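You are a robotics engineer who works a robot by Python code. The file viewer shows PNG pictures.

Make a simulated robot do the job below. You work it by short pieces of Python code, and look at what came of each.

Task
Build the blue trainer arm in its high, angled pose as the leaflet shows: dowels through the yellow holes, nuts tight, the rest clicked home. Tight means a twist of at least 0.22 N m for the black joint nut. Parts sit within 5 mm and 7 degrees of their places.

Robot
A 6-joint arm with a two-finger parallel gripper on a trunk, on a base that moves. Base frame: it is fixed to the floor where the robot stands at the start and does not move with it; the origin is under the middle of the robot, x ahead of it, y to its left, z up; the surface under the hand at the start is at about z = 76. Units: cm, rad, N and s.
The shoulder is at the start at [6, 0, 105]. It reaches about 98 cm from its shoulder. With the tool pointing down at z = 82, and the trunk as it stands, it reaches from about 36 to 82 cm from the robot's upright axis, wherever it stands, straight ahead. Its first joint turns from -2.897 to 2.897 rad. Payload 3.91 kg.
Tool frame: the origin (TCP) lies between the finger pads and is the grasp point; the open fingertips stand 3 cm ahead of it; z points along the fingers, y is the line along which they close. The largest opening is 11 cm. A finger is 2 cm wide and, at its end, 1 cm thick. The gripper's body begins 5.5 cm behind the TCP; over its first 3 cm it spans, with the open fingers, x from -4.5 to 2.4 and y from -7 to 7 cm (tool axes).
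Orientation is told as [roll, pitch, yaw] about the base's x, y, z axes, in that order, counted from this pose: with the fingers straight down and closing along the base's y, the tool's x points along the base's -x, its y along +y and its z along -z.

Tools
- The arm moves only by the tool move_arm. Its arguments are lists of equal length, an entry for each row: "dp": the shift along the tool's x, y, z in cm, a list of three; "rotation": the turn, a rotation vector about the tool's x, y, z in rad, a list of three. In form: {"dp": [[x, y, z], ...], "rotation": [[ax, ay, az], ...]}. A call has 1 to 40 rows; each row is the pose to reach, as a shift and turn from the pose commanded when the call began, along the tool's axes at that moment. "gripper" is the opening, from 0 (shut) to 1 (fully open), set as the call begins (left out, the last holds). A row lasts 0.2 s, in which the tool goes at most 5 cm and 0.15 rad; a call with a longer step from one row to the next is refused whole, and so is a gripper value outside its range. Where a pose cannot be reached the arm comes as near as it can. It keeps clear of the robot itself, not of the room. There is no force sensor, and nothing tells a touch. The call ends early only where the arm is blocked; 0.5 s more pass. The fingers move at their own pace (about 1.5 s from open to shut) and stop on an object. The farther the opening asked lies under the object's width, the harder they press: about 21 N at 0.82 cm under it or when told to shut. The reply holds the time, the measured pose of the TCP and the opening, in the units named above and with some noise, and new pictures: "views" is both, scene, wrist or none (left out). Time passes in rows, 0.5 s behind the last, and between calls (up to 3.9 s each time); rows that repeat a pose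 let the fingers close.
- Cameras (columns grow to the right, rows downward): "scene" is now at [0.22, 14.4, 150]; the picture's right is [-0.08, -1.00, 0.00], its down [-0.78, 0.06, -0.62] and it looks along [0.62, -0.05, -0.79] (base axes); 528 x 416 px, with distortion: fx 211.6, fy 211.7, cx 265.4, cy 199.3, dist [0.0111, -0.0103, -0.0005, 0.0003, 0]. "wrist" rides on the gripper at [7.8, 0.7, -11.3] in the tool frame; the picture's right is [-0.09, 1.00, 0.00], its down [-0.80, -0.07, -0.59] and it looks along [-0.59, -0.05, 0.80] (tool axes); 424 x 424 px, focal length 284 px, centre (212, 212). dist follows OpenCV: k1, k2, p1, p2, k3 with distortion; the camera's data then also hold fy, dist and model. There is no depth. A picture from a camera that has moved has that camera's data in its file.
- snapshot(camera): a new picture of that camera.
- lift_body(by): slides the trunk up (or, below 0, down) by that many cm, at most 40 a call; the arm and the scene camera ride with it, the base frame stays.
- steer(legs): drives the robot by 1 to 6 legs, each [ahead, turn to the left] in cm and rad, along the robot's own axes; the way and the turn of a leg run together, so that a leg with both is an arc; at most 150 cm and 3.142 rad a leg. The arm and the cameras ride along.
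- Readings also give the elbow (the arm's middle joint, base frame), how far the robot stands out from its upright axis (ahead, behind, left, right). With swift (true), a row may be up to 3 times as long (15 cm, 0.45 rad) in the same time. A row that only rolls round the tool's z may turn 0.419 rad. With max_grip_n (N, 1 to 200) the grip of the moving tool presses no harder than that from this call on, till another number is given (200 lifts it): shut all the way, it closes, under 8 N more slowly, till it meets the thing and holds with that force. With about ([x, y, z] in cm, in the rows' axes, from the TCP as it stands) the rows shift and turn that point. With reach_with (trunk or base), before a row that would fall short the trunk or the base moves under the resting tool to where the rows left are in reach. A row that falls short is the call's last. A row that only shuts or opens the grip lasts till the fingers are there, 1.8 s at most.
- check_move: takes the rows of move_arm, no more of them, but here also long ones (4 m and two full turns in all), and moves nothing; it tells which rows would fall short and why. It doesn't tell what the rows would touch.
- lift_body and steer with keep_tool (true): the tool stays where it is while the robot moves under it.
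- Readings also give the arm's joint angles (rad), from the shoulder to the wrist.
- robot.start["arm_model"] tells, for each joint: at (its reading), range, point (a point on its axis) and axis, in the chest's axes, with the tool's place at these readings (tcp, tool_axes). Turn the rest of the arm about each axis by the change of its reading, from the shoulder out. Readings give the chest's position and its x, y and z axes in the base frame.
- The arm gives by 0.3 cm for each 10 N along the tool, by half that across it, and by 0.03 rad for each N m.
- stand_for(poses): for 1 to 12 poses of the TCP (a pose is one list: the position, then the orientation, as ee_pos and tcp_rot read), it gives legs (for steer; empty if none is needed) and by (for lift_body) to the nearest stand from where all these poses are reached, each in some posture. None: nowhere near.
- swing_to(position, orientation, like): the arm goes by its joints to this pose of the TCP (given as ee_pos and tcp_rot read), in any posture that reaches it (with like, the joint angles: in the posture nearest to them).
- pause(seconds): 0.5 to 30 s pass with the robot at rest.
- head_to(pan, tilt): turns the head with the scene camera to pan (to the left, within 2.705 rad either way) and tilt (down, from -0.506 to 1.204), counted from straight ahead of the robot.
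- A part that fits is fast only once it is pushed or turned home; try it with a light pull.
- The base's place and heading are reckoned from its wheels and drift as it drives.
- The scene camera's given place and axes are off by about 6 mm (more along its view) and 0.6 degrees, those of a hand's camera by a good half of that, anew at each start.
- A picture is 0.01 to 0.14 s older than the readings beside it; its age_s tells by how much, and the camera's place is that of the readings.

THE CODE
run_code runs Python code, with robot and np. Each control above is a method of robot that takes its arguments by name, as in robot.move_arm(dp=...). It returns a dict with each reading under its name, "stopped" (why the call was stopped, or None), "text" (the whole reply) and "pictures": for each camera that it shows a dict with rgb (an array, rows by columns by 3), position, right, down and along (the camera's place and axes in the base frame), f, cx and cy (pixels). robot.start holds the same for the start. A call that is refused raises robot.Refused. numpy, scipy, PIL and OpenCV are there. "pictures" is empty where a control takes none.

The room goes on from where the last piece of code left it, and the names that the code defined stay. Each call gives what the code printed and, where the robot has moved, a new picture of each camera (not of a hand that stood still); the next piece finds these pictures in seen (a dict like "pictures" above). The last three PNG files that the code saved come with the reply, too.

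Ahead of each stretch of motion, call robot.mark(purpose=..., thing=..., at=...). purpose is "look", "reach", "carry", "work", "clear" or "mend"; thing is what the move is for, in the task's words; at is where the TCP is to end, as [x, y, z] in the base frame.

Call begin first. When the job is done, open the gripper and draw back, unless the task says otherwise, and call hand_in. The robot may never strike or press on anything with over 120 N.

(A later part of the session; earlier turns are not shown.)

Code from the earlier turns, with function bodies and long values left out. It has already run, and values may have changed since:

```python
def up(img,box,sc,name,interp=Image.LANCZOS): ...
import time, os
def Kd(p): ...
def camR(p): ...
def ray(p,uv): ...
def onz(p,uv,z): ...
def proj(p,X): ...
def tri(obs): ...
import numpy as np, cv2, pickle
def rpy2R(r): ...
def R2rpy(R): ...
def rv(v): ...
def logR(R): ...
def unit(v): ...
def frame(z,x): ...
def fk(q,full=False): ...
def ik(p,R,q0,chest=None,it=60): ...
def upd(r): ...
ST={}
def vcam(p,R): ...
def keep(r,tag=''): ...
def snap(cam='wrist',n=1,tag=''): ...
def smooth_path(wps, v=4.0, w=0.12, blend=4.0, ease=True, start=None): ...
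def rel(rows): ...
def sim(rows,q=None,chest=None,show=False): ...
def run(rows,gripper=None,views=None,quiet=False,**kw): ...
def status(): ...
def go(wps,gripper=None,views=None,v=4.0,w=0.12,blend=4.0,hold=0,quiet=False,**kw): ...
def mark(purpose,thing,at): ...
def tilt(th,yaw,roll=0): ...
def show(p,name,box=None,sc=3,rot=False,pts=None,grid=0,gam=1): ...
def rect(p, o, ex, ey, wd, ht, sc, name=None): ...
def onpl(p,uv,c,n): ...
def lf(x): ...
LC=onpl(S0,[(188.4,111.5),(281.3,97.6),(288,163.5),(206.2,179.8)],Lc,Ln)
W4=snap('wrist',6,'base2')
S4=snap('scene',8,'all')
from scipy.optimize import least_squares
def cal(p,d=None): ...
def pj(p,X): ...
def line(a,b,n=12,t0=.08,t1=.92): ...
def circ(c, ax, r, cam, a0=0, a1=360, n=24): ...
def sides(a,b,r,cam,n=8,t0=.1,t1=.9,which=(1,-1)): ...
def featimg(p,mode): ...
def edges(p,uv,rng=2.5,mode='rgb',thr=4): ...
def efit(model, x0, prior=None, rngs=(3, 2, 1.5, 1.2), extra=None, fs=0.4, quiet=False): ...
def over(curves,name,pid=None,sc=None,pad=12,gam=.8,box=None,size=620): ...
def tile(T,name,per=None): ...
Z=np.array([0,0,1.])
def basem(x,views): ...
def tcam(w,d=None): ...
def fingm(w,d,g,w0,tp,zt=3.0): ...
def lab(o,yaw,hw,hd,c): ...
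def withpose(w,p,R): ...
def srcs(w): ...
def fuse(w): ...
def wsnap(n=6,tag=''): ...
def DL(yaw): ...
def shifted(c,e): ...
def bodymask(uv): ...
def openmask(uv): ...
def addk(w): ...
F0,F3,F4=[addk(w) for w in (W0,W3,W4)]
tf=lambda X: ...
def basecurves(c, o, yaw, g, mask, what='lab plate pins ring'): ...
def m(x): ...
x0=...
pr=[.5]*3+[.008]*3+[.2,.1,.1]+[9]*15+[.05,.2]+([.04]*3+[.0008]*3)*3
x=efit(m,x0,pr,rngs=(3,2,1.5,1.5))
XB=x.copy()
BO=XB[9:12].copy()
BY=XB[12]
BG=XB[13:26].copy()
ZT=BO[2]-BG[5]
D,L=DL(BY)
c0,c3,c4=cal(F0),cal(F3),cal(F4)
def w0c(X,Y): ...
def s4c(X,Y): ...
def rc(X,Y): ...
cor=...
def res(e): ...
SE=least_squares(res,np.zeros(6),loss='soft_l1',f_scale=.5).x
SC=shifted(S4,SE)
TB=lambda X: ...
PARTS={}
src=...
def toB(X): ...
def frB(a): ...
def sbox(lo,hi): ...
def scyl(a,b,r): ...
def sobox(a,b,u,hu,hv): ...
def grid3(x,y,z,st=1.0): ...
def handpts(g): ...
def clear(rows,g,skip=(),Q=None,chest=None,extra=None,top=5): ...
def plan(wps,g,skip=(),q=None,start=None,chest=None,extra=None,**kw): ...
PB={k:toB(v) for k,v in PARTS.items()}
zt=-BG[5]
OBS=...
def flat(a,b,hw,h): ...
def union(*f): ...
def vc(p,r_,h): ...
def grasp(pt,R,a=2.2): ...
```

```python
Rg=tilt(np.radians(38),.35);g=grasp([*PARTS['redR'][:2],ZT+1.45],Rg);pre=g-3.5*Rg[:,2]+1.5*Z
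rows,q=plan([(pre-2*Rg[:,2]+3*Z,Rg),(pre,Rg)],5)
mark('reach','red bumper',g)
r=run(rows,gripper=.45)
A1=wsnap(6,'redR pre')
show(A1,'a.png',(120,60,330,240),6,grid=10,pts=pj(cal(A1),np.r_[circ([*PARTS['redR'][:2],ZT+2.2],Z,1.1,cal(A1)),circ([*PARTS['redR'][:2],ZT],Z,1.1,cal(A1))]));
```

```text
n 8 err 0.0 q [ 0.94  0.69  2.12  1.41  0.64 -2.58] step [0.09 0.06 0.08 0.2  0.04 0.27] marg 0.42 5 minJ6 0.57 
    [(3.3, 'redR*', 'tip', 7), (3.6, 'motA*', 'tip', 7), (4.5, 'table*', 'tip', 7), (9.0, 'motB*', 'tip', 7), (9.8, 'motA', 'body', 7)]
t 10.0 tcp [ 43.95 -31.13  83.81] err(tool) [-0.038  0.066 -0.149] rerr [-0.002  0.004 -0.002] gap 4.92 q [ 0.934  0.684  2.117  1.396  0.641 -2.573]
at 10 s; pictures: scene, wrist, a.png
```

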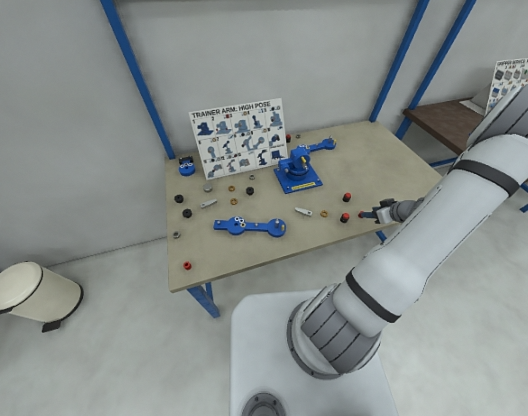

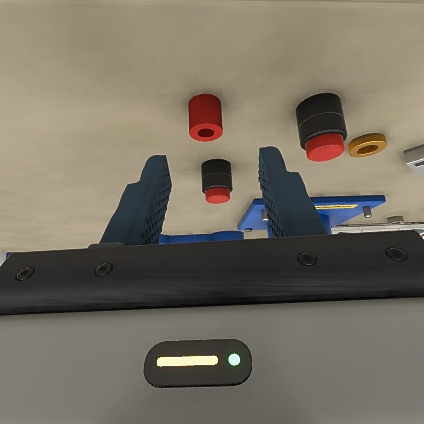

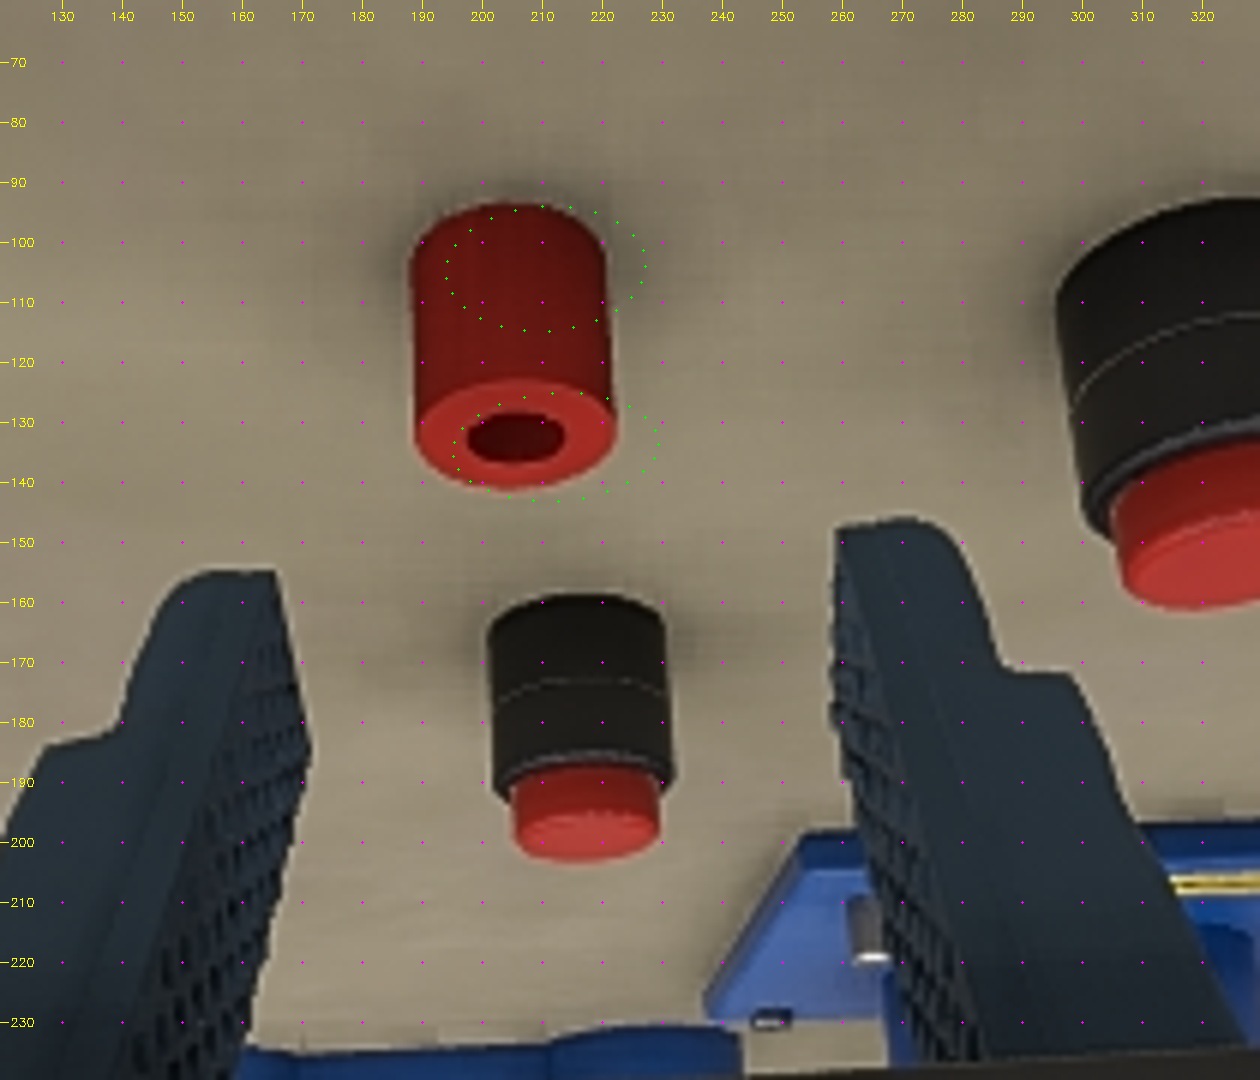

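```python
src=r'''
def fmask(w):
    # mask of what the fingers and the body hide
    c=tcam(w);g=w['gap'];Ps=[]
    for sg in(1,-1):
        for (z0,z1,t) in((.3,3.1,1.25),(-5.5,.9,2.3)):
            P=np.array([[x,sg*y,z] for x in(-1.1,1.1) for y in(g/2-.1,g/2+t) for z in(z0,z1)]);Ps.append(cv2.convexHull(pj(c,P).astype(np.float32)))
    def f(uv):
        m=bodymask(uv)
        for P in Ps:m=m*np.array([cv2.pointPolygonTest(P,(float(a),float(b)),False)<0 for a,b in uv])
        return m
    return f
def cylc(c,a,b,r,mask=None,hole=None,mode='rgb',near=True,far=True,side=True,bot=True,n=10,holemode=None):
    # a: end away from the camera, b: end facing it
    ax=np.array(b)-np.array(a);out=[]
    if side:out+=[(c,k,mode,mask) for k in sides(a,b,r,c,max(4,n//2),.15,.85)]
    if bot:out.append((c,circ(a,ax,r,c,-70,70,n),mode,mask))
    if far:out.append((c,circ(b,ax,r,c,100,260,n),mode,mask))
    if near:out.append((c,circ(b,ax,r,c,-70,70,n),'rgb',mask))
    if hole:out.append((c,circ(b,ax,hole,c,0,360,int(1.6*n)),holemode or 'rgb',mask))
    return out
def fing2(w,d,dg,w0,dz):
    g=w['gap']+dg;cs=fingm(w,d,g,w0,0,3+dz)
    return cs if g>4.5 else [cs[i] for i in (2,5)]
'''
exec(src); open('h6.py','w').write(src)
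F0['gap']=10.99
MK={w['id']:fmask(w) for w in (F0,F3,F4,A1)}
def m(x):
    out=fing2(F4,x[:6],x[8],x[6],x[7])+fing2(A1,x[:6],x[8],x[6],x[7]);cs={}
    for i,w in enumerate((F0,F3,F4,A1)):
        cs[i]=c=shifted(cal(w,x[:6]),x[45+6*i:51+6*i])
        if i<3:out+=basecurves(c,x[9:12],x[12],x[13:26],openmask)
    zt=x[11]-x[18];P=lambda k,h:np.array([x[k],x[k+1],zt+h])
    out+=[k for k in basecurves(cs[3],x[9:12],x[12],x[13:26],MK[A1['id']],'plate')[:1]]
    for i in(0,3):
        c=cs[i];mk=MK[c['id']]
        out+=cylc(c,P(26,0),P(26,x[28]),x[29],mk,x[30])
        out+=cylc(c,P(31,0),P(31,x[33]),x[34],mk,x[35],side=False,near=False,bot=i==3)
        for k in (36,38):
            out+=cylc(c,P(k,0),P(k,x[40]),x[41],mk,far=False,near=False)
            out+=cylc(c,P(k,x[40]),P(k,x[42]),x[43],mk,bot=False,side=False,near=False,mode='red')
    out+=cylc(cs[2],P(38,x[40]),P(38,x[42]),x[43],None,bot=False,side=False,near=False,mode='red')
    return out
a1=cal(A1)
i0=np.r_[onz(a1,(205.6,132.2),ZT+2.2)[:2],2.2,1.09,.53,onz(a1,(368,147.5),ZT+.5)[:2],.55,1.45,.8,onz(a1,(324,152),ZT+4.1)[:2],onz(a1,(217,199.3),ZT+4.1)[:2],3.1,1.55,4.1,1.22,0]
print(i0)
x0=np.r_[XB[:26],i0,np.zeros(24)]
pr=np.r_[[.5]*3+[.008]*3+[.2,.1,.1]+[9]*15+[.05,.2]+[1]*19+([.04]*3+[.0008]*3)*4]
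x=efit(m,x0,pr,rngs=(4,3,2,1.5,1.5));over(m(x),'a.png',pid=[A1['id']],size=1400);over(m(x),'b.png',pid=[-1],box=(10,80,150,190),size=1000)
```

```text
[ 47.135 -30.452   2.2     1.09    0.53   49.472 -15.096   0.55    1.45    0.8    44.825 -23.742  54.695 -27.495   3.1     1.55    4.1     1.22
   0.   ]
fit [  0.126   0.231   0.208  -0.011  -0.009  -0.005   0.978  -0.132   0.109  65.161  -9.102  77.36    0.223   5.754   0.81    9.295  -1.444  14.775
   0.996   5.456   3.771   8.463   0.495   7.593   1.5     0.48   47.055 -30.422   2.093   1.059   0.52   49.525 -15.028   0.54    1.511   0.826
  44.948 -23.436  54.464 -27.505   3.091   1.348   4.059   1.009  -0.      0.022   0.012   0.006   0.     -0.      0.002   0.007  -0.025  -0.016
  -0.     -0.     -0.      0.001   0.015   0.007   0.     -0.      0.     -0.035  -0.005   0.002   0.004   0.003  -0.   ] 
 sd [0.018 0.095 0.106 0.002 0.001 0.001 0.005 0.132 0.013 0.084 0.041 0.12  0.002 0.014 0.005 0.024 0.032 0.072 0.053 0.055 0.059 0.05  0.012 0.016
 0.05  0.006 0.077 0.043 0.015 0.007 0.009 0.074 0.041 0.023 0.02  0.011 0.074 0.045 0.084 0.044 1.    0.01  0.028 0.032 1.    0.044 0.039 0.037
 0.001 0.001 0.001 0.034 0.042 0.036 0.001 0.001 0.001 0.033 0.039 0.035 0.001 0.001 0.001 0.051 0.037 0.038 0.002 0.002 0.001] rms 0.36 n 813 / 908
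at 10 s; pictures: a.png, b.png
```

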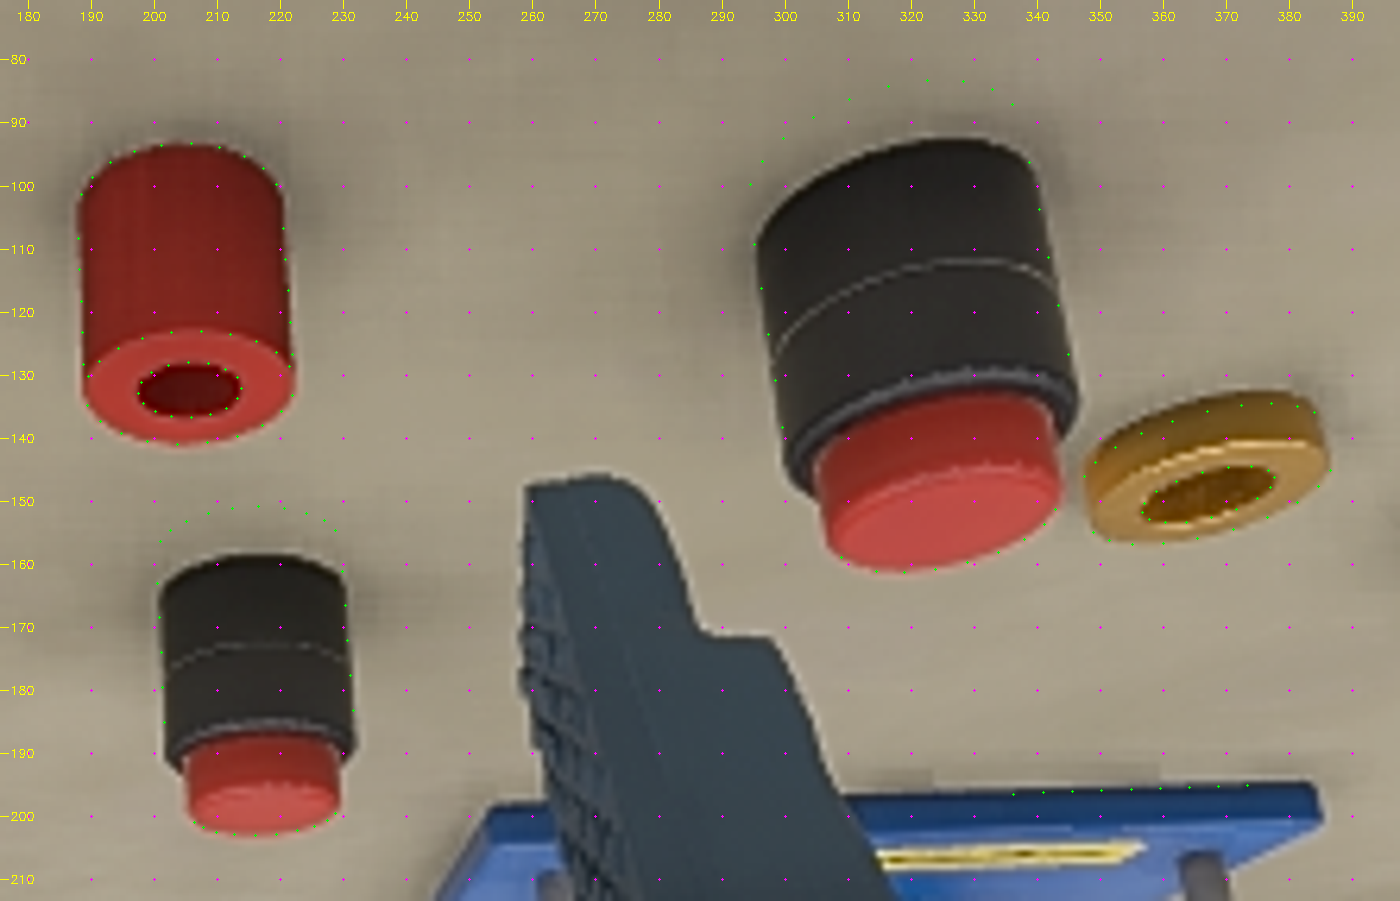

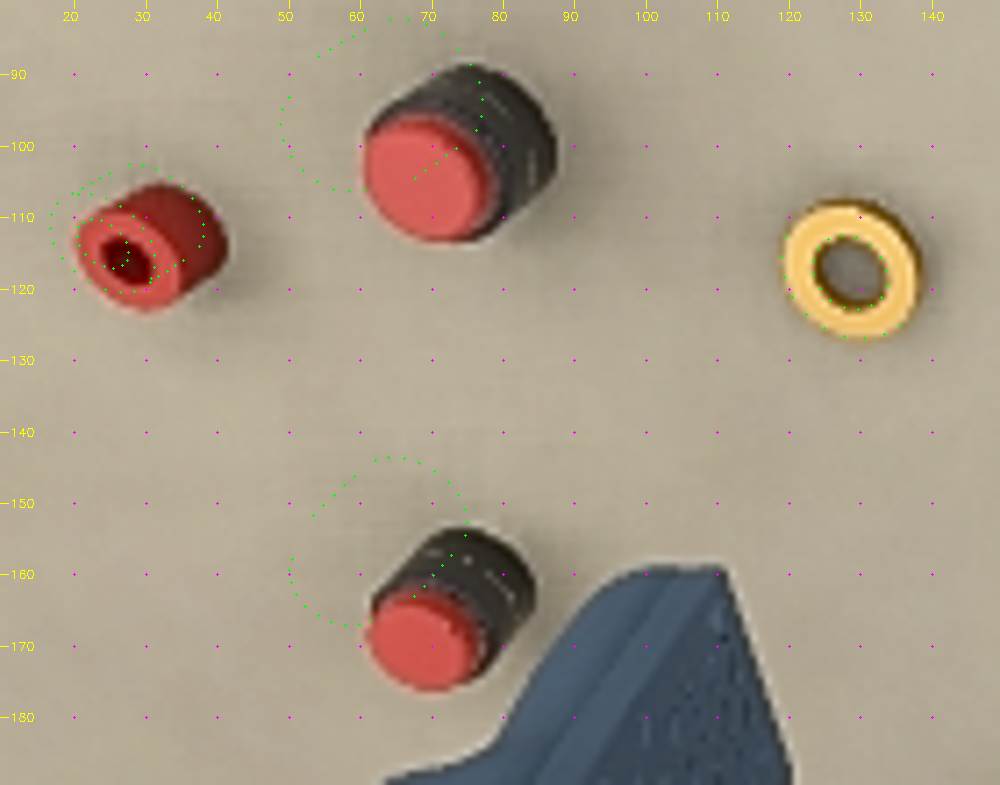

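```python
DEL=x[:6].copy();a1=cal(A1);c0=cal(F0);c4=cal(F4)
T=[tri([(a1,(205.4,132.2)),(c0,(27.6,115.7))]),tri([(a1,(367.3,148.8)),(c0,(128.7,117.6))]),tri([(a1,(324.7,152.5)),(c0,(69.2,104.7))]),tri([(a1,(217.2,199)),(c0,(68.6,169.3)),(c4,(186.7,12.5))])]
for t in T:print(t)
zt0=T[0][0][2]-2.15
x0=np.r_[XB[:26],T[0][0][:2],2.15,1.09,.53,T[1][0][:2],.65,1.5,.83,T[2][0][:2],T[3][0][:2],2.7,1.5,T[2][0][2]-zt0,1.17,0,np.zeros(24)]
print(zt0)
x0[11]=zt0+1.0
x1=x0.copy();x=efit(m,x0,pr,rngs=(4,3,2,1.5,1.5));over(m(x),'a.png',pid=[A1['id']],size=1400);over(m(x),'b.png',pid=[-1],box=(10,80,150,190),size=1000)
```

```text
(array([ 47.441, -30.311,  78.193]), [array([ 0.9, -0.9]), array([-0.3,  0.4])])
(array([ 49.485, -15.079,  76.874]), [array([ 0.4, -0.3]), array([-0.1,  0.2])])
(array([ 46.074, -22.45 ,  79.59 ]), [array([ 1.3, -1.1]), array([-0.3,  0.6])])
(array([ 56.564, -26.79 ,  79.627]), [array([ 0.9, -0.9]), array([-0.2,  1.4]), array([ 0.1, -2.3])])
76.04334686894471
fit [  0.13    0.264   0.252  -0.006  -0.01   -0.007   0.977  -0.093   0.106  65.118  -9.151  77.171   0.224   5.765   0.809   9.305  -1.391  14.724
   1.107   5.474   3.764   8.509   0.494   7.607   1.5     0.48   47.468 -30.33    2.135   1.085   0.522  49.408 -14.999   0.439   1.598   1.115
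  46.045 -22.541  56.537 -26.833   2.703   1.476   3.59    1.148  -0.      0.032   0.013   0.089   0.     -0.      0.001   0.006  -0.028  -0.087
   0.      0.     -0.     -0.031  -0.013   0.002   0.001   0.     -0.001  -0.006   0.027  -0.002  -0.001   0.      0.001] 
 sd [0.019 0.07  0.085 0.001 0.001 0.001 0.005 0.104 0.013 0.07  0.041 0.096 0.002 0.014 0.005 0.024 0.027 0.063 0.045 0.054 0.06  0.05  0.012 0.016
 0.05  0.006 0.06  0.04  0.013 0.006 0.009 0.064 0.047 0.031 0.03  0.027 0.056 0.036 0.065 0.04  1.    0.007 0.021 0.018 1.    0.05  0.038 0.074
 0.001 0.001 0.001 0.034 0.042 0.062 0.001 0.001 0.001 0.041 0.036 0.036 0.001 0.001 0.001 0.036 0.043 0.037 0.001 0.001 0.001] rms 0.29 n 865 / 908
at 10 s; pictures: a.png, b.png
```

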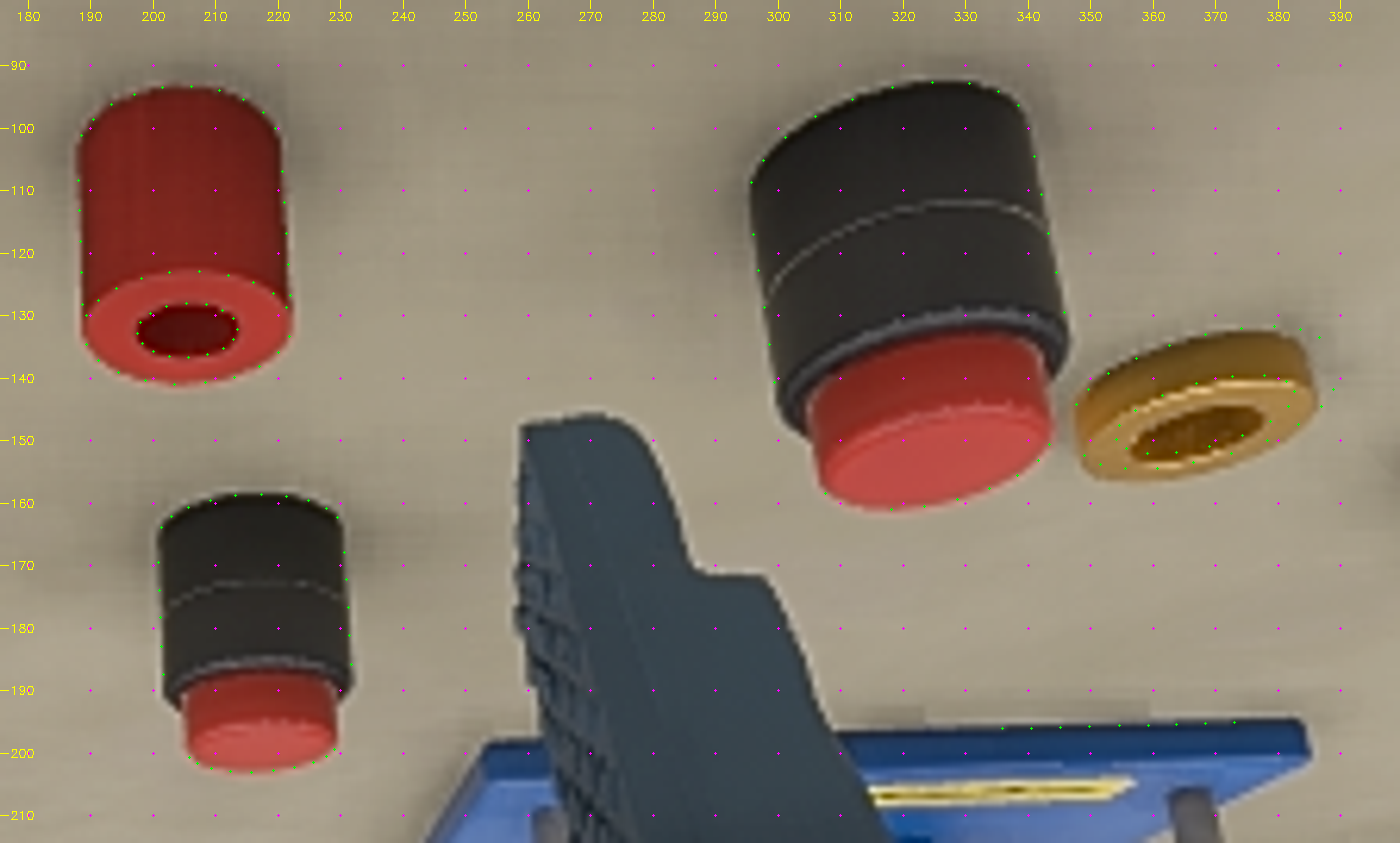

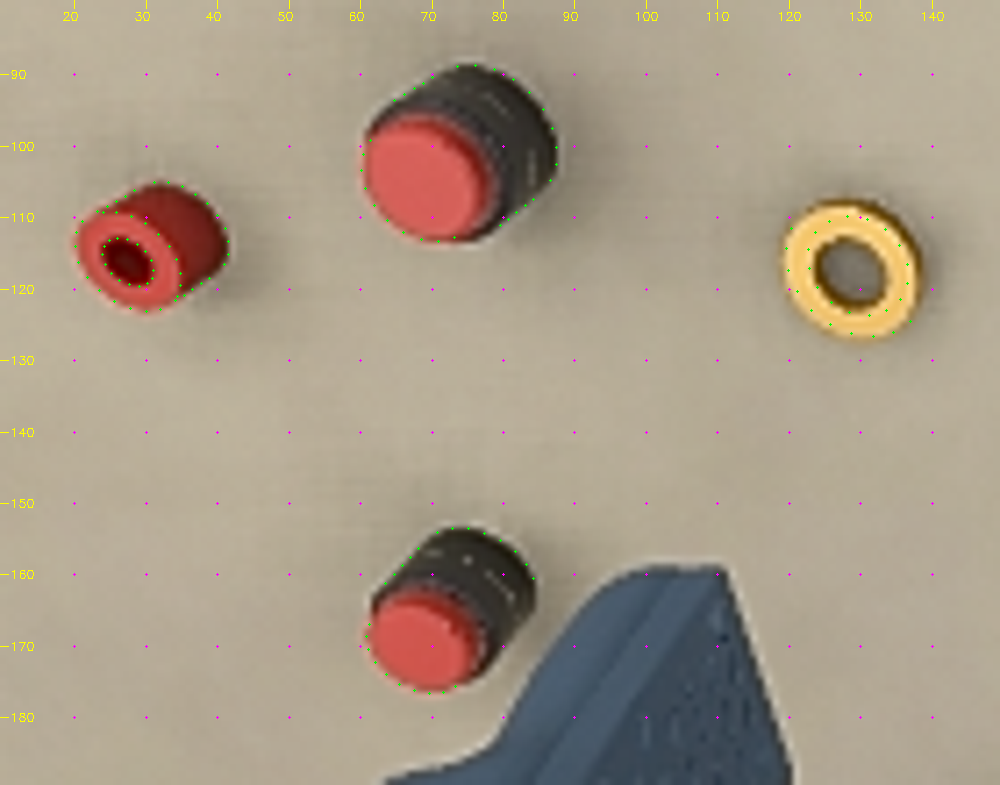

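```python
x0=np.r_[XB[:9],x[9:45],np.zeros(24)];x0[31:36]=[49.5,-15.1,.77,1.5,.83]
x=efit(m,x0,pr,rngs=(2,1.5,1.5,1.2));over(m(x),'a.png',pid=[A1['id']],box=(330,115,410,175),size=900)
XB2=x.copy()
```

```text
fit [  0.132   0.263   0.255  -0.006  -0.01   -0.007   0.979  -0.083   0.109  65.118  -9.15   77.164   0.224   5.766   0.809   9.305  -1.391  14.723
   1.104   5.477   3.766   8.51    0.495   7.608   1.5     0.481  47.465 -30.328   2.137   1.084   0.521  49.471 -15.134   0.729   1.477   0.824
  46.047 -22.539  56.534 -26.836   2.704   1.474   3.594   1.147  -0.      0.029   0.013   0.091   0.     -0.001   0.001   0.006  -0.027  -0.084
   0.      0.     -0.     -0.033  -0.015   0.003   0.001   0.     -0.001  -0.004   0.031  -0.003  -0.001   0.      0.001] 
 sd [0.018 0.067 0.081 0.001 0.001 0.001 0.005 0.099 0.013 0.068 0.041 0.093 0.002 0.014 0.005 0.024 0.027 0.063 0.044 0.054 0.059 0.05  0.012 0.016
 0.05  0.006 0.059 0.041 0.013 0.006 0.009 0.056 0.037 0.018 0.016 0.011 0.055 0.036 0.063 0.04  1.    0.007 0.021 0.018 1.    0.047 0.038 0.076
 0.001 0.001 0.001 0.034 0.042 0.061 0.001 0.001 0.001 0.041 0.036 0.036 0.001 0.001 0.001 0.036 0.043 0.037 0.001 0.001 0.001] rms 0.19 n 873 / 908
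at 10 s; pictures: a.png
```

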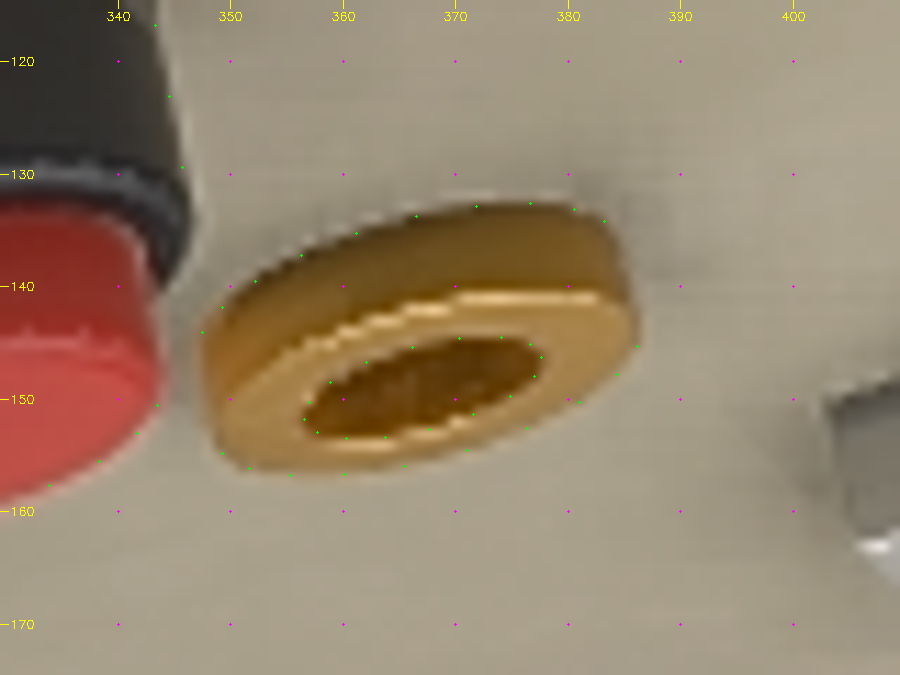

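```python
DEL=XB2[:6].copy();BO=XB2[9:12].copy();BY=XB2[12];BG=XB2[13:26].copy();ZT=BO[2]-BG[5];D,L=DL(BY)
PARTS['redR'][:2]=XB2[26:28];PARTS['washA'][:2]=XB2[31:33];PARTS['motA'][:2]=XB2[36:38];PARTS['motB'][:2]=XB2[38:40]
for w in (F0,F3,F4,A1):print(w['P']-w['cp'],logR(w['Rt']@w['cR'].T))
off=np.mean([w['P']-w['cp'] for w in (F0,F3,F4,A1)],0);print(off);ST['p']=ST['p']+off
g=grasp([*PARTS['redR'][:2],ZT+1.52],Rg)
mark('reach','red bumper',g)
r=go([(g-1.5*Rg[:,2]+.3*Z,Rg),(g,Rg)],v=2.5,blend=1,gripper=.36)
r=run([(g,Rg)],gripper=0)
A2=wsnap(6,'redR held');print(A2['P']-g)
show(A2,'a.png',(150,110,280,240),9,grid=10);
```

```text
[-0.016  0.007  0.036] [-0.001  0.001  0.   ]
[-0.02   0.051  0.178] [ 0.003 -0.001 -0.001]
[-0.063 -0.037  0.014] [ 0.002 -0.003 -0.002]
[-0.064  0.01   0.114] [-0.001  0.003  0.003]
[-0.041  0.008  0.086]
t 11.2 tcp [ 46.32 -30.73  79.25] err(tool) [-0.072  0.015  0.137] rerr [-0.002 -0.004 -0.006] gap 4.0 q [ 0.892  0.806  2.059  1.532  0.625 -2.691]
t 12.0 tcp [ 46.3  -30.82  79.17] err(tool) [ 0.016 -0.062  0.169] rerr [-0.002 -0.004 -0.006] gap 2.11 q [ 0.892  0.805  2.059  1.531  0.625 -2.688]
[ 0.058 -0.022 -0.042]
at 12 s; pictures: scene, wrist, a.png
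```

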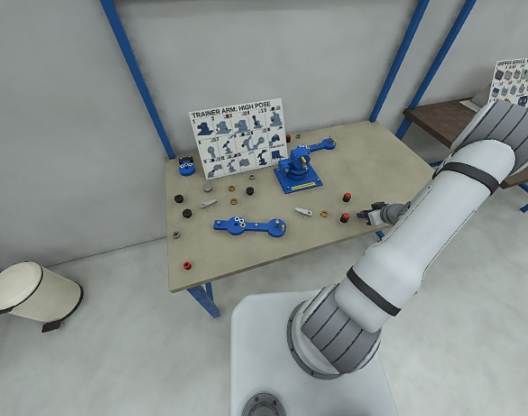

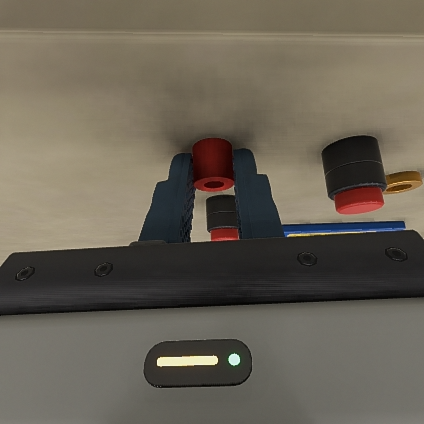

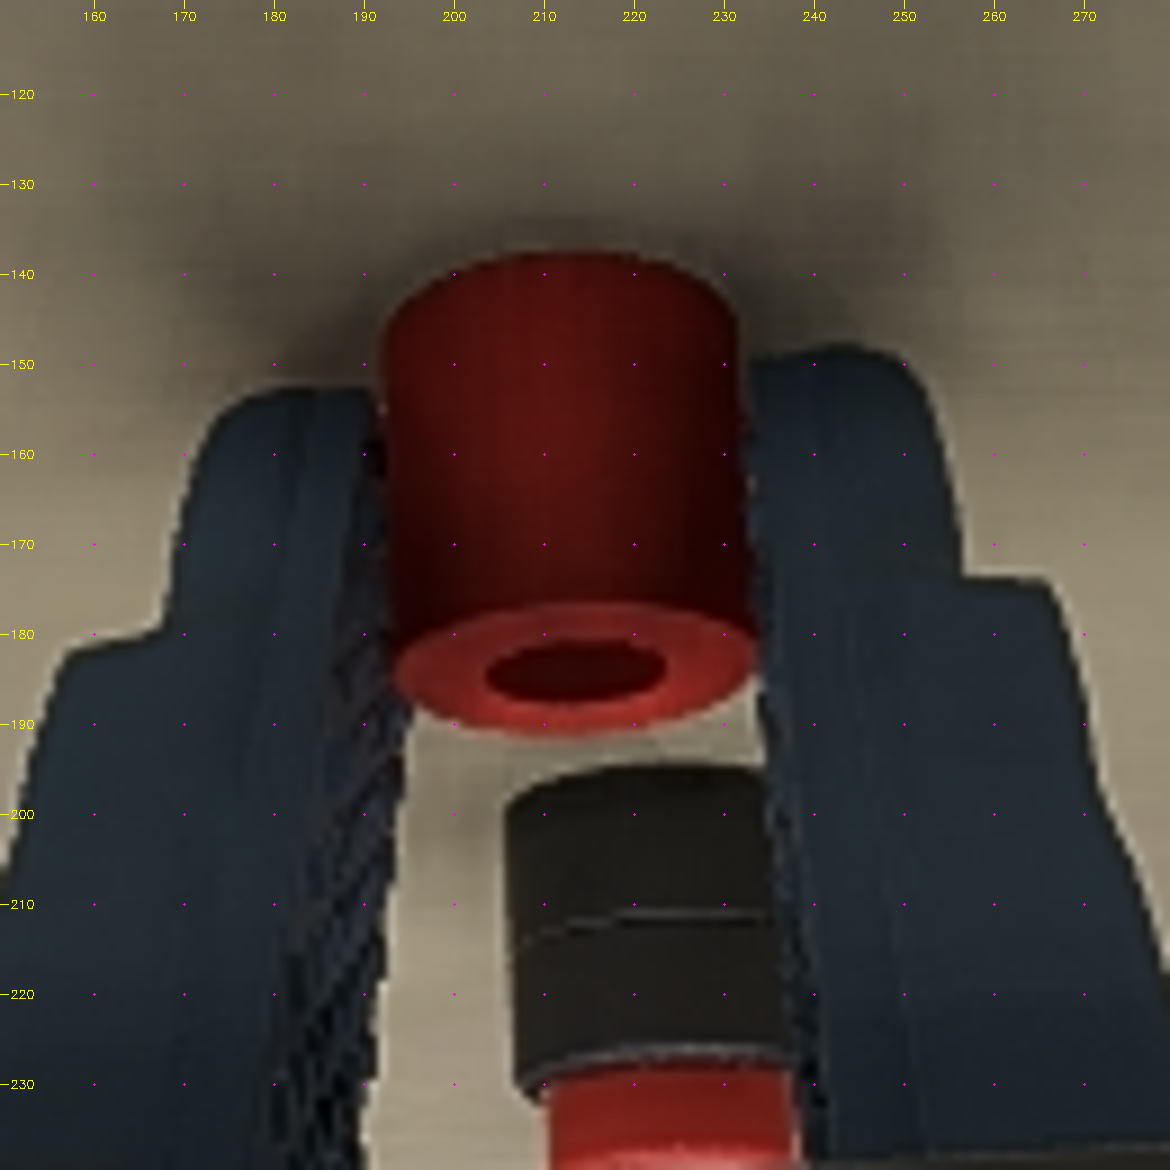

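```python
def inhand(w,c0,ax0,r,h,hole,pr=(.3,.3,.3,.03,.02),name=None,mode='red',**kw):
    # c0: centre of the leading face (tool frame); ax0: direction from leading face to rear face
    c=tcam(w)
    def m(x):
        ax=rv([0,x[3],0])@rv([x[4],0,0])@ax0;return cylc(c,x[:3],x[:3]+h*ax,r,bodymask,hole,mode=mode,n=14,**kw)
    x=efit(m,np.r_[c0,0,0],pr)
    if name:over(m(x),name)
    return x[:3],rv([0,x[3],0])@rv([x[4],0,0])@ax0
c0=A2['Rt'].T@(np.array([*PARTS['redR'][:2],ZT])-A2['P']);ax0=A2['Rt'].T@Z;print(c0,ax0)
HC,HA=inhand(A2,c0,ax0,1.085,2.14,.52,name='a.png')
def align(R,HA,axw):
    a=R@HA;k=np.cross(a,axw);return rv(k)@R
R2=align(tilt(np.radians(38),.42),HA,Z);pinR=frB([BG[9],-BG[10],0]);t=pinR-R2@HC
pv=t+np.array([-7,-7,12.]);Rv=tilt(np.radians(38),.55)
print(pj(cal(vcam(pv,Rv)),frB([[0,0,10.35],[4.7,0,10.35],[2.5,0,12.4],[1.4,7.8,10.3],[.5,-7.6,0]])))
rows,q=plan([(g+7*Z,Rg),(pv,Rv)],2.2,('redR',))
plan([(t+4*Z-1*D,R2),(t+2.2*Z,R2)],2.2,('redR',),q,start=rows[-1]);
```

```text
[0.958 0.042 3.333] [-0.618 -0.002 -0.786]
fit [ 0.918 -0.002  3.389 -0.003  0.002] 
 sd [0.02  0.009 0.033 0.005 0.006] rms 0.17 n 78 / 78
[[321.131 182.964]
 [295.12  198.533]
 [309.055 211.163]
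 [377.536 190.859]
 [235.247  82.653]]
n 8 err 0.0 q [ 0.63  0.62  1.85  1.08  0.7  -2.05] step [0.06 0.07 0.06 0.08 0.02 0.11] marg 0.31 5 minJ6 0.62 
    [(1.7, 'table*', 'tip', 0), (4.0, 'motA*', 'finger', 0), (5.9, 'motB*', 'tip', 3), (6.2, 'motA', 'body', 0), (7.5, 'table', 'body', 0)]
n 6 err 0.0 q [ 0.43  0.83  1.8   1.51  0.48 -2.23] step [0.05 0.05 0.02 0.12 0.06 0.05] marg 0.71 2 minJ6 0.48 
    [(2.5, 'plate*', 'tip', 5), (2.8, 'stud', 'body', 5), (3.3, 'turret*', 'tip', 5), (3.5, 'shaft', 'body', 5), (3.5, 'table*', 'tip', 5)]
at 12 s; pictures: a.png
```

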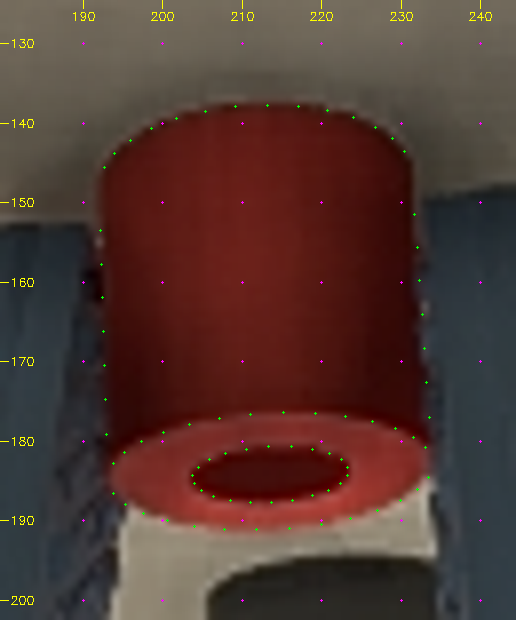

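```python
mark('carry','red bumper',t)
r=run(rows);A3=wsnap(6,'base from right')
r=go([(t+4*Z-1*D,R2),(t+2.3*Z,R2)]);A4=wsnap(6,'above pinR')
show(A3,'a.png',(200,50,424,235),6,grid=10,gam=.8);
c=cal(A4);show(A4,'b.png',(150,70,290,210),8,grid=10,gam=.8,pts=pj(c,np.r_[circ(pinR,Z,.48,c,n=12),circ(pinR+1.5*Z,Z,.48,c,n=12)]));
```

```text
t 14.1 tcp [ 59.17 -23.79  92.52] err(tool) [-0.252  0.124  0.043] rerr [ 0.001  0.002 -0.002] gap 2.11 q [ 0.623  0.62   1.854  1.08   0.698 -2.049]
t 15.8 tcp [ 66.07 -16.95  82.76] err(tool) [-0.078  0.047 -0.017] rerr [-0.001 -0.    -0.002] gap 2.11 q [ 0.429  0.827  1.803  1.503  0.483 -2.227]
at 16 s; pictures: scene, wrist, a.png, b.png
```

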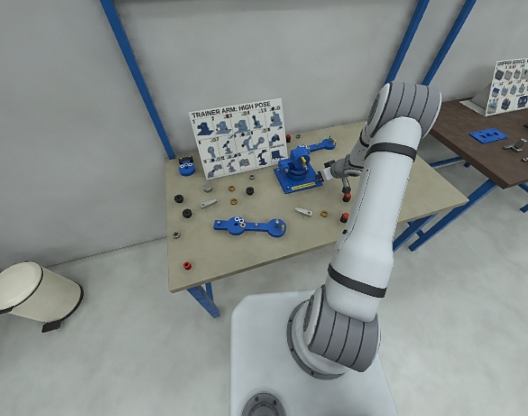

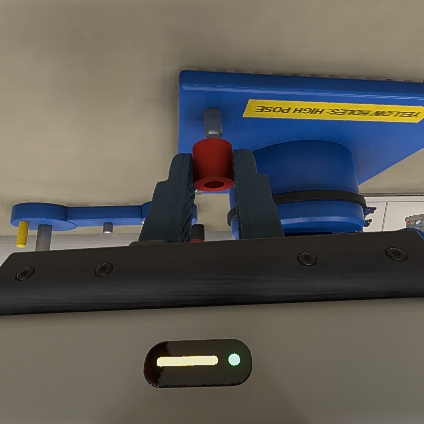

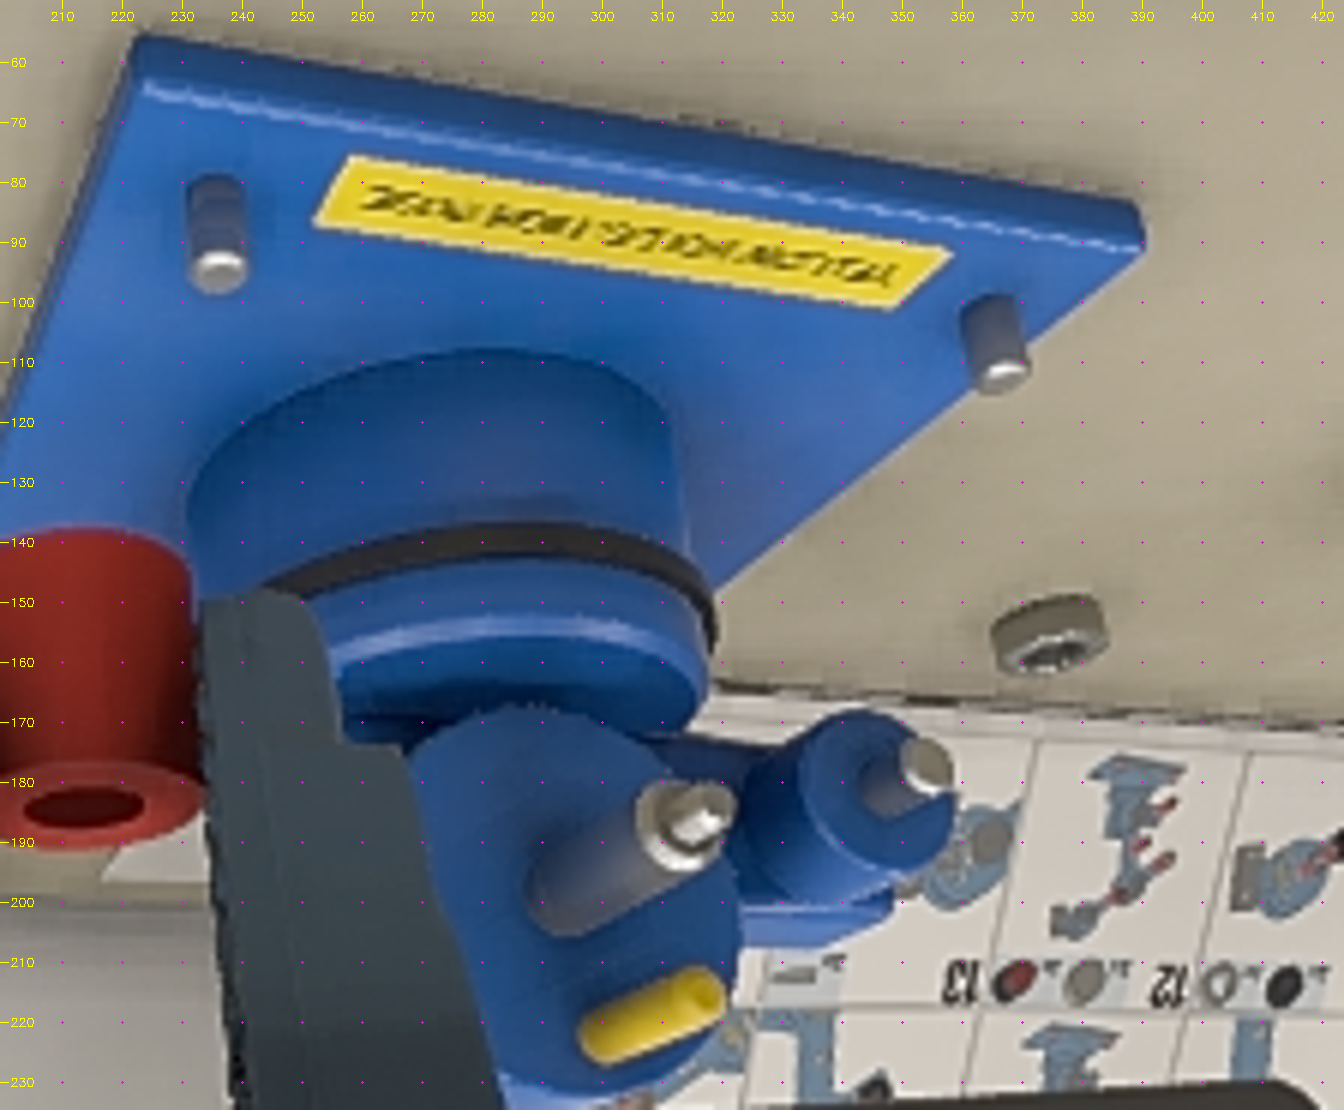

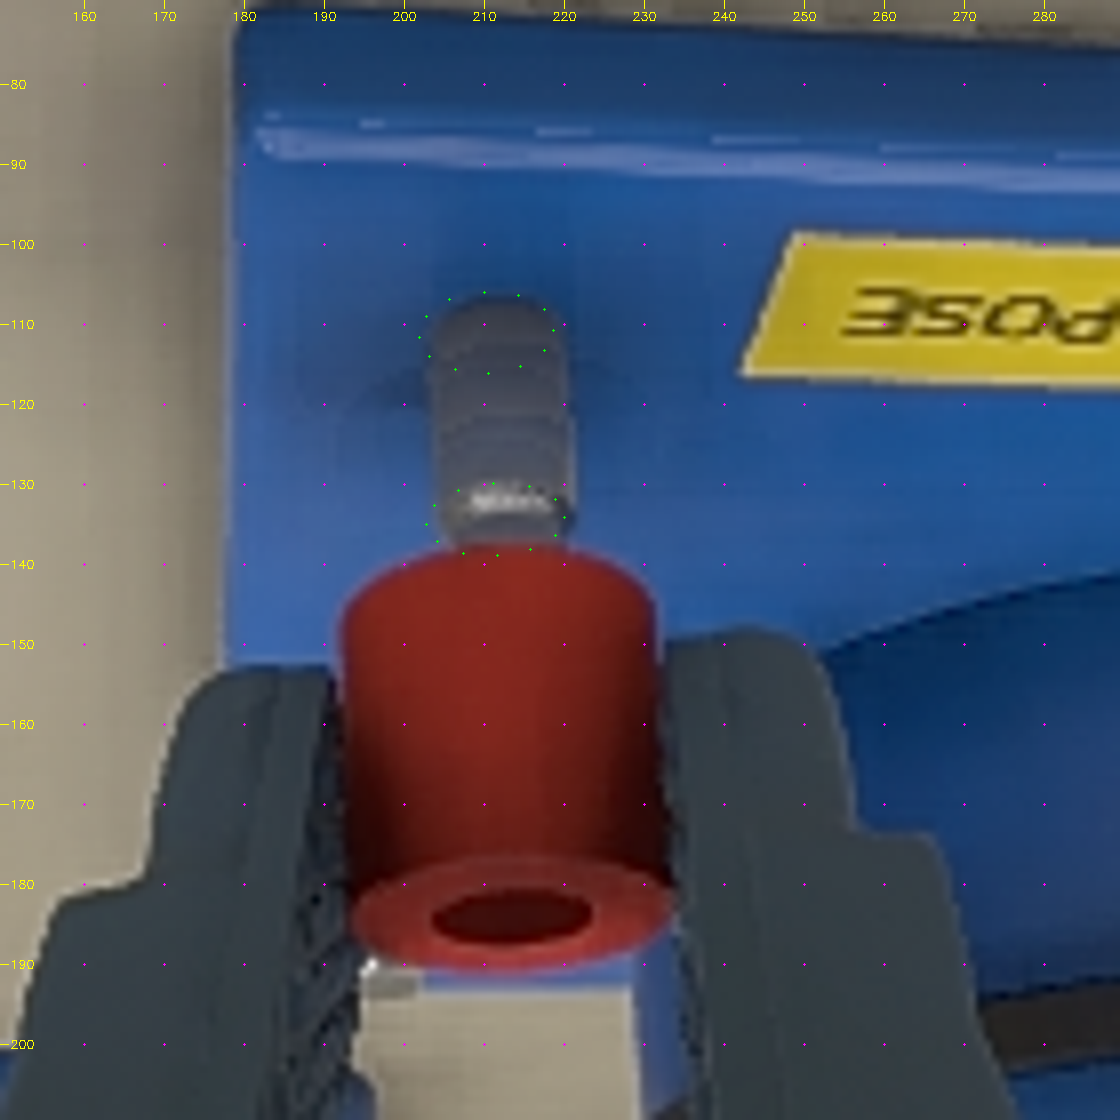

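```python
c3=cal(F3);a3=cal(A3);c4=cal(F4)
for n,o in dict(tip=[(c3,(120.3,132.5)),(a3,(318.7,184))],sh=[(c3,(126.3,141)),(a3,(313,187.3))],root=[(c3,(144,165)),(a3,(295,198.5)),(c4,(323.5,212.5))],dtip=[(c3,(131,166.5)),(a3,(317.5,215))],droot=[(c3,(146,186)),(a3,(300.3,222.5))],
   mtip=[(c3,(210.8,123.3)),(a3,(354.5,177))],mroot=[(c3,(213.3,132.5)),(a3,(347,181))]).items():
    X,e=tri(o);print(n,toB(X),np.ravel(e))
```

```text
tip [ 0.303  0.046 10.407] [-0.  0.  0. -0.]
sh [ 1.316  0.072 10.406] [ 0.1 -0.5 -0.3  0.4]
root [ 4.771  0.084 10.346] [-0.2 -1.  -0.6 -0.3  0.5  1.1]
dtip [ 1.933  0.567 13.04 ] [ 0.1 -0.6 -0.3  0.5]
droot [ 4.956  0.52  13.05 ] [ 0.1 -0.3 -0.1  0.2]
mtip [3.717 7.492 7.856] [ 0.  -0.2 -0.1  0.1]
mroot [4.901 7.434 7.887] [ 0.  -0.2 -0.1  0.1]
at 16 s; pictures: none, as the robot has not moved
```

```python
def jointcurves(c,o,yaw,j,mask,mpin=True):
    # j: l,z,d_root,d_sh,d_tip,r_shaft,r_stud, dl,dz,d_dtip,r_dow, r_disc, ml,mz,md_root,md_tip,mr,r_boss
    D,L=DL(yaw);P=lambda d,l,z:o+d*D+l*L+z*Z;l,z,d0,d1,d2,rs,rt,dl,dz,dd,rd,rD,ml,mz,m0,m1,mr,rb=j
    out=[(c,k,'blue',mask) for k in sides(P(d0,l,z),P(d1,l,z),rs,c,10,.1,.85)]+[(c,circ(P(d0,l,z),D,rs,c,-60,60,7),'blue',mask)]
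    out+=[(c,k,'blue',mask) for k in sides(P(d0,dl,dz),P(dd,dl,dz),rd,c,8,.1,.5)]+[(c,circ(P(d0,dl,dz),D,rd,c,-60,60,6),'blue',mask)]
    if mpin:out+=[(c,k,'blue',mask) for k in sides(P(m0,ml,mz),P(m1,ml,mz),mr,c,4,.2,.7)]+[(c,circ(P(m0,ml,mz),D,mr,c,-60,60,6),'blue',mask)]
    return out
J0=np.array([.05,10.38,4.88,1.3,.3,.78,.4,.53,13.04,1.9,.46,3.7,7.46,7.87,4.9,3.7,.6,1.8])
VW=[F0,F3,F4,A1,A3,A4];MK={w['id']:fmask(w) for w in VW}
bm=lambda uv:1.-((uv[:,0]>190)&(uv[:,0]<235)&(uv[:,1]>135))
for w in (A3,A4):MK[w['id']]=(lambda f:lambda uv:f(uv)*bm(uv))(fmask(w))
def m(x):
    out=fing2(F4,x[:6],x[8],x[6],x[7])+fing2(A1,x[:6],x[8],x[6],x[7]);cs={}
    for i,w in enumerate(VW):
        cs[i]=c=shifted(cal(w,x[:6]),x[63+6*i:69+6*i])
        if i!=3:out+=basecurves(c,x[9:12],x[12],x[13:26],MK[w['id']])
        if i in(1,4):out+=jointcurves(c,x[9:12],x[12],x[45:63],MK[w['id']])
    zt=x[11]-x[18];P=lambda k,h:np.array([x[k],x[k+1],zt+h])
    out+=[k for k in basecurves(cs[3],x[9:12],x[12],x[13:26],MK[A1['id']],'plate')[:1]]
    for i in(0,3):
        c=cs[i];mk=MK[c['id']]
        out+=cylc(c,P(26,0),P(26,x[28]),x[29],mk,x[30])
        out+=cylc(c,P(31,0),P(31,x[33]),x[34],mk,x[35],side=False,near=False,bot=i==3)
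        for k in (36,38):
            out+=cylc(c,P(k,0),P(k,x[40]),x[41],mk,far=False,near=False)
            out+=cylc(c,P(k,x[40]),P(k,x[42]),x[43],mk,bot=False,side=False,near=False,mode='red')
    out+=cylc(cs[2],P(38,x[40]),P(38,x[42]),x[43],None,bot=False,side=False,near=False,mode='red')
    return out
x0=np.r_[XB2[:45],J0,np.zeros(36)];x0[7]=0
pr=np.r_[[.3]*3+[.006]*3+[.2,.1,.1]+[9]*15+[.05,.2]+[1]*19+[.2]*18+([.04]*3+[.0008]*3)*6]
t0=time.time();x=efit(m,x0,pr,rngs=(2.5,1.5,1.2),quiet=True);print(time.time()-t0)
print('del',x[:9],efit.sd[:9]);print('base',x[9:26]);print('joint',x[45:63],efit.sd[45:63]);print(x[63:].reshape(-1,6))
over(m(x),'a.png',pid=[A3['id'],A4['id'],4],size=700);XB3=x.copy()
```

```text
Traceback (most recent call last):
  File "code33", line 32, in <module>
    t0=time.time();x=efit(m,x0,pr,rngs=(2.5,1.5,1.2),quiet=True);print(time.time()-t0)
                     ~~~~^^^^^^^^^^^^^^^^^^^^^^^^^^^^^^^^^^^^^^^
ValueError: operands could not be broadcast together with shapes (8,2) (20,2)
at 16 s; pictures: none, as the robot has not moved
```

```python
def basecurves(c,o,yaw,g,mask,what='lab plate pins ring'):
    D,L=DL(yaw);out=[];hw,hd,HW,f,b,th,rr,zr,dr,pd,pl,ph,prad=g
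    if 'lab' in what: out+=[(*k,mask) for k in lab(o,yaw,hw,hd,c)]
    cl=toB(c['raw'][0])[1]
    if 'plate' in what:
        out.append((c,line(o+f*D+HW*L-th*Z,o+f*D-HW*L-th*Z,24),'blue',mask))
        for sg in (1,-1):
            if sg*cl<8: out.append((c,line(o+(f+3)*D+sg*HW*L,o+(f+(7.5 if sg*cl<-3 else 15))*D+sg*HW*L,12),'blue',mask))
        if cl<-13.5 and c['id']==5: out.append((c,line(o+b*D-HW*L,o+b*D-5.5*L,8),'blue',mask))
    if 'ring' in what: out.append((c,circ(o+dr*D+zr*Z,Z,rr,c,-45,45,20),'blue',mask))
    if 'pins' in what:
        for sg in ((1,-1) if 'pins2' not in what and 'pinsL' not in what else (1,) if 'pinsL' in what else ()):
            a=o+pd*D+sg*pl*L
            out+=[(c,k,'blue',mask) for k in sides(a,a+ph*Z,prad,c,5,.25,.85)]
            out.append((c,circ(a,Z,prad,c,-60,60,6),'blue',mask))
    return out
t0=time.time();x=efit(m,x0,pr,rngs=(2.5,1.5,1.2),quiet=True);print(time.time()-t0)
print('del',x[:9],efit.sd[:9]);print('base',x[9:26]);print('joint',x[45:63],efit.sd[45:63]);print(x[63:].reshape(-1,6))
over(m(x),'a.png',pid=[A3['id'],A4['id'],4],size=700);XB3=x.copy()
```

```text
22.91568946838379
del [ 0.122  0.294  0.203 -0.007 -0.009 -0.006  0.979 -0.138  0.112] [0.017 0.075 0.089 0.001 0.001 0.001 0.005 0.112 0.013]
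base [65.099 -9.106 77.244  0.223  5.762  0.807  9.279 -1.384 14.72   1.114  5.508  3.807  8.502  0.493  7.608  1.5    0.491]
joint [ 0.013 10.306  4.966  1.3    0.3    0.795  0.4    0.478 12.983  1.9    0.484  3.7    7.418  7.809  4.983  3.7    0.592  1.8  ] [0.018 0.024 0.032 0.2   0.2   0.008 0.2   0.021 0.029 0.2   0.008 0.2   0.019 0.026 0.032 0.2   0.011 0.2  ]
[[ 0.011  0.018  0.119  0.    -0.     0.002]
 [ 0.011 -0.01  -0.071  0.     0.    -0.   ]
 [-0.021  0.021 -0.     0.     0.    -0.001]
 [ 0.017  0.081  0.013 -0.001  0.     0.001]
 [-0.022 -0.074 -0.01   0.     0.    -0.   ]
 [ 0.001 -0.033 -0.006  0.    -0.     0.   ]]
at 16 s; pictures: a.png
```

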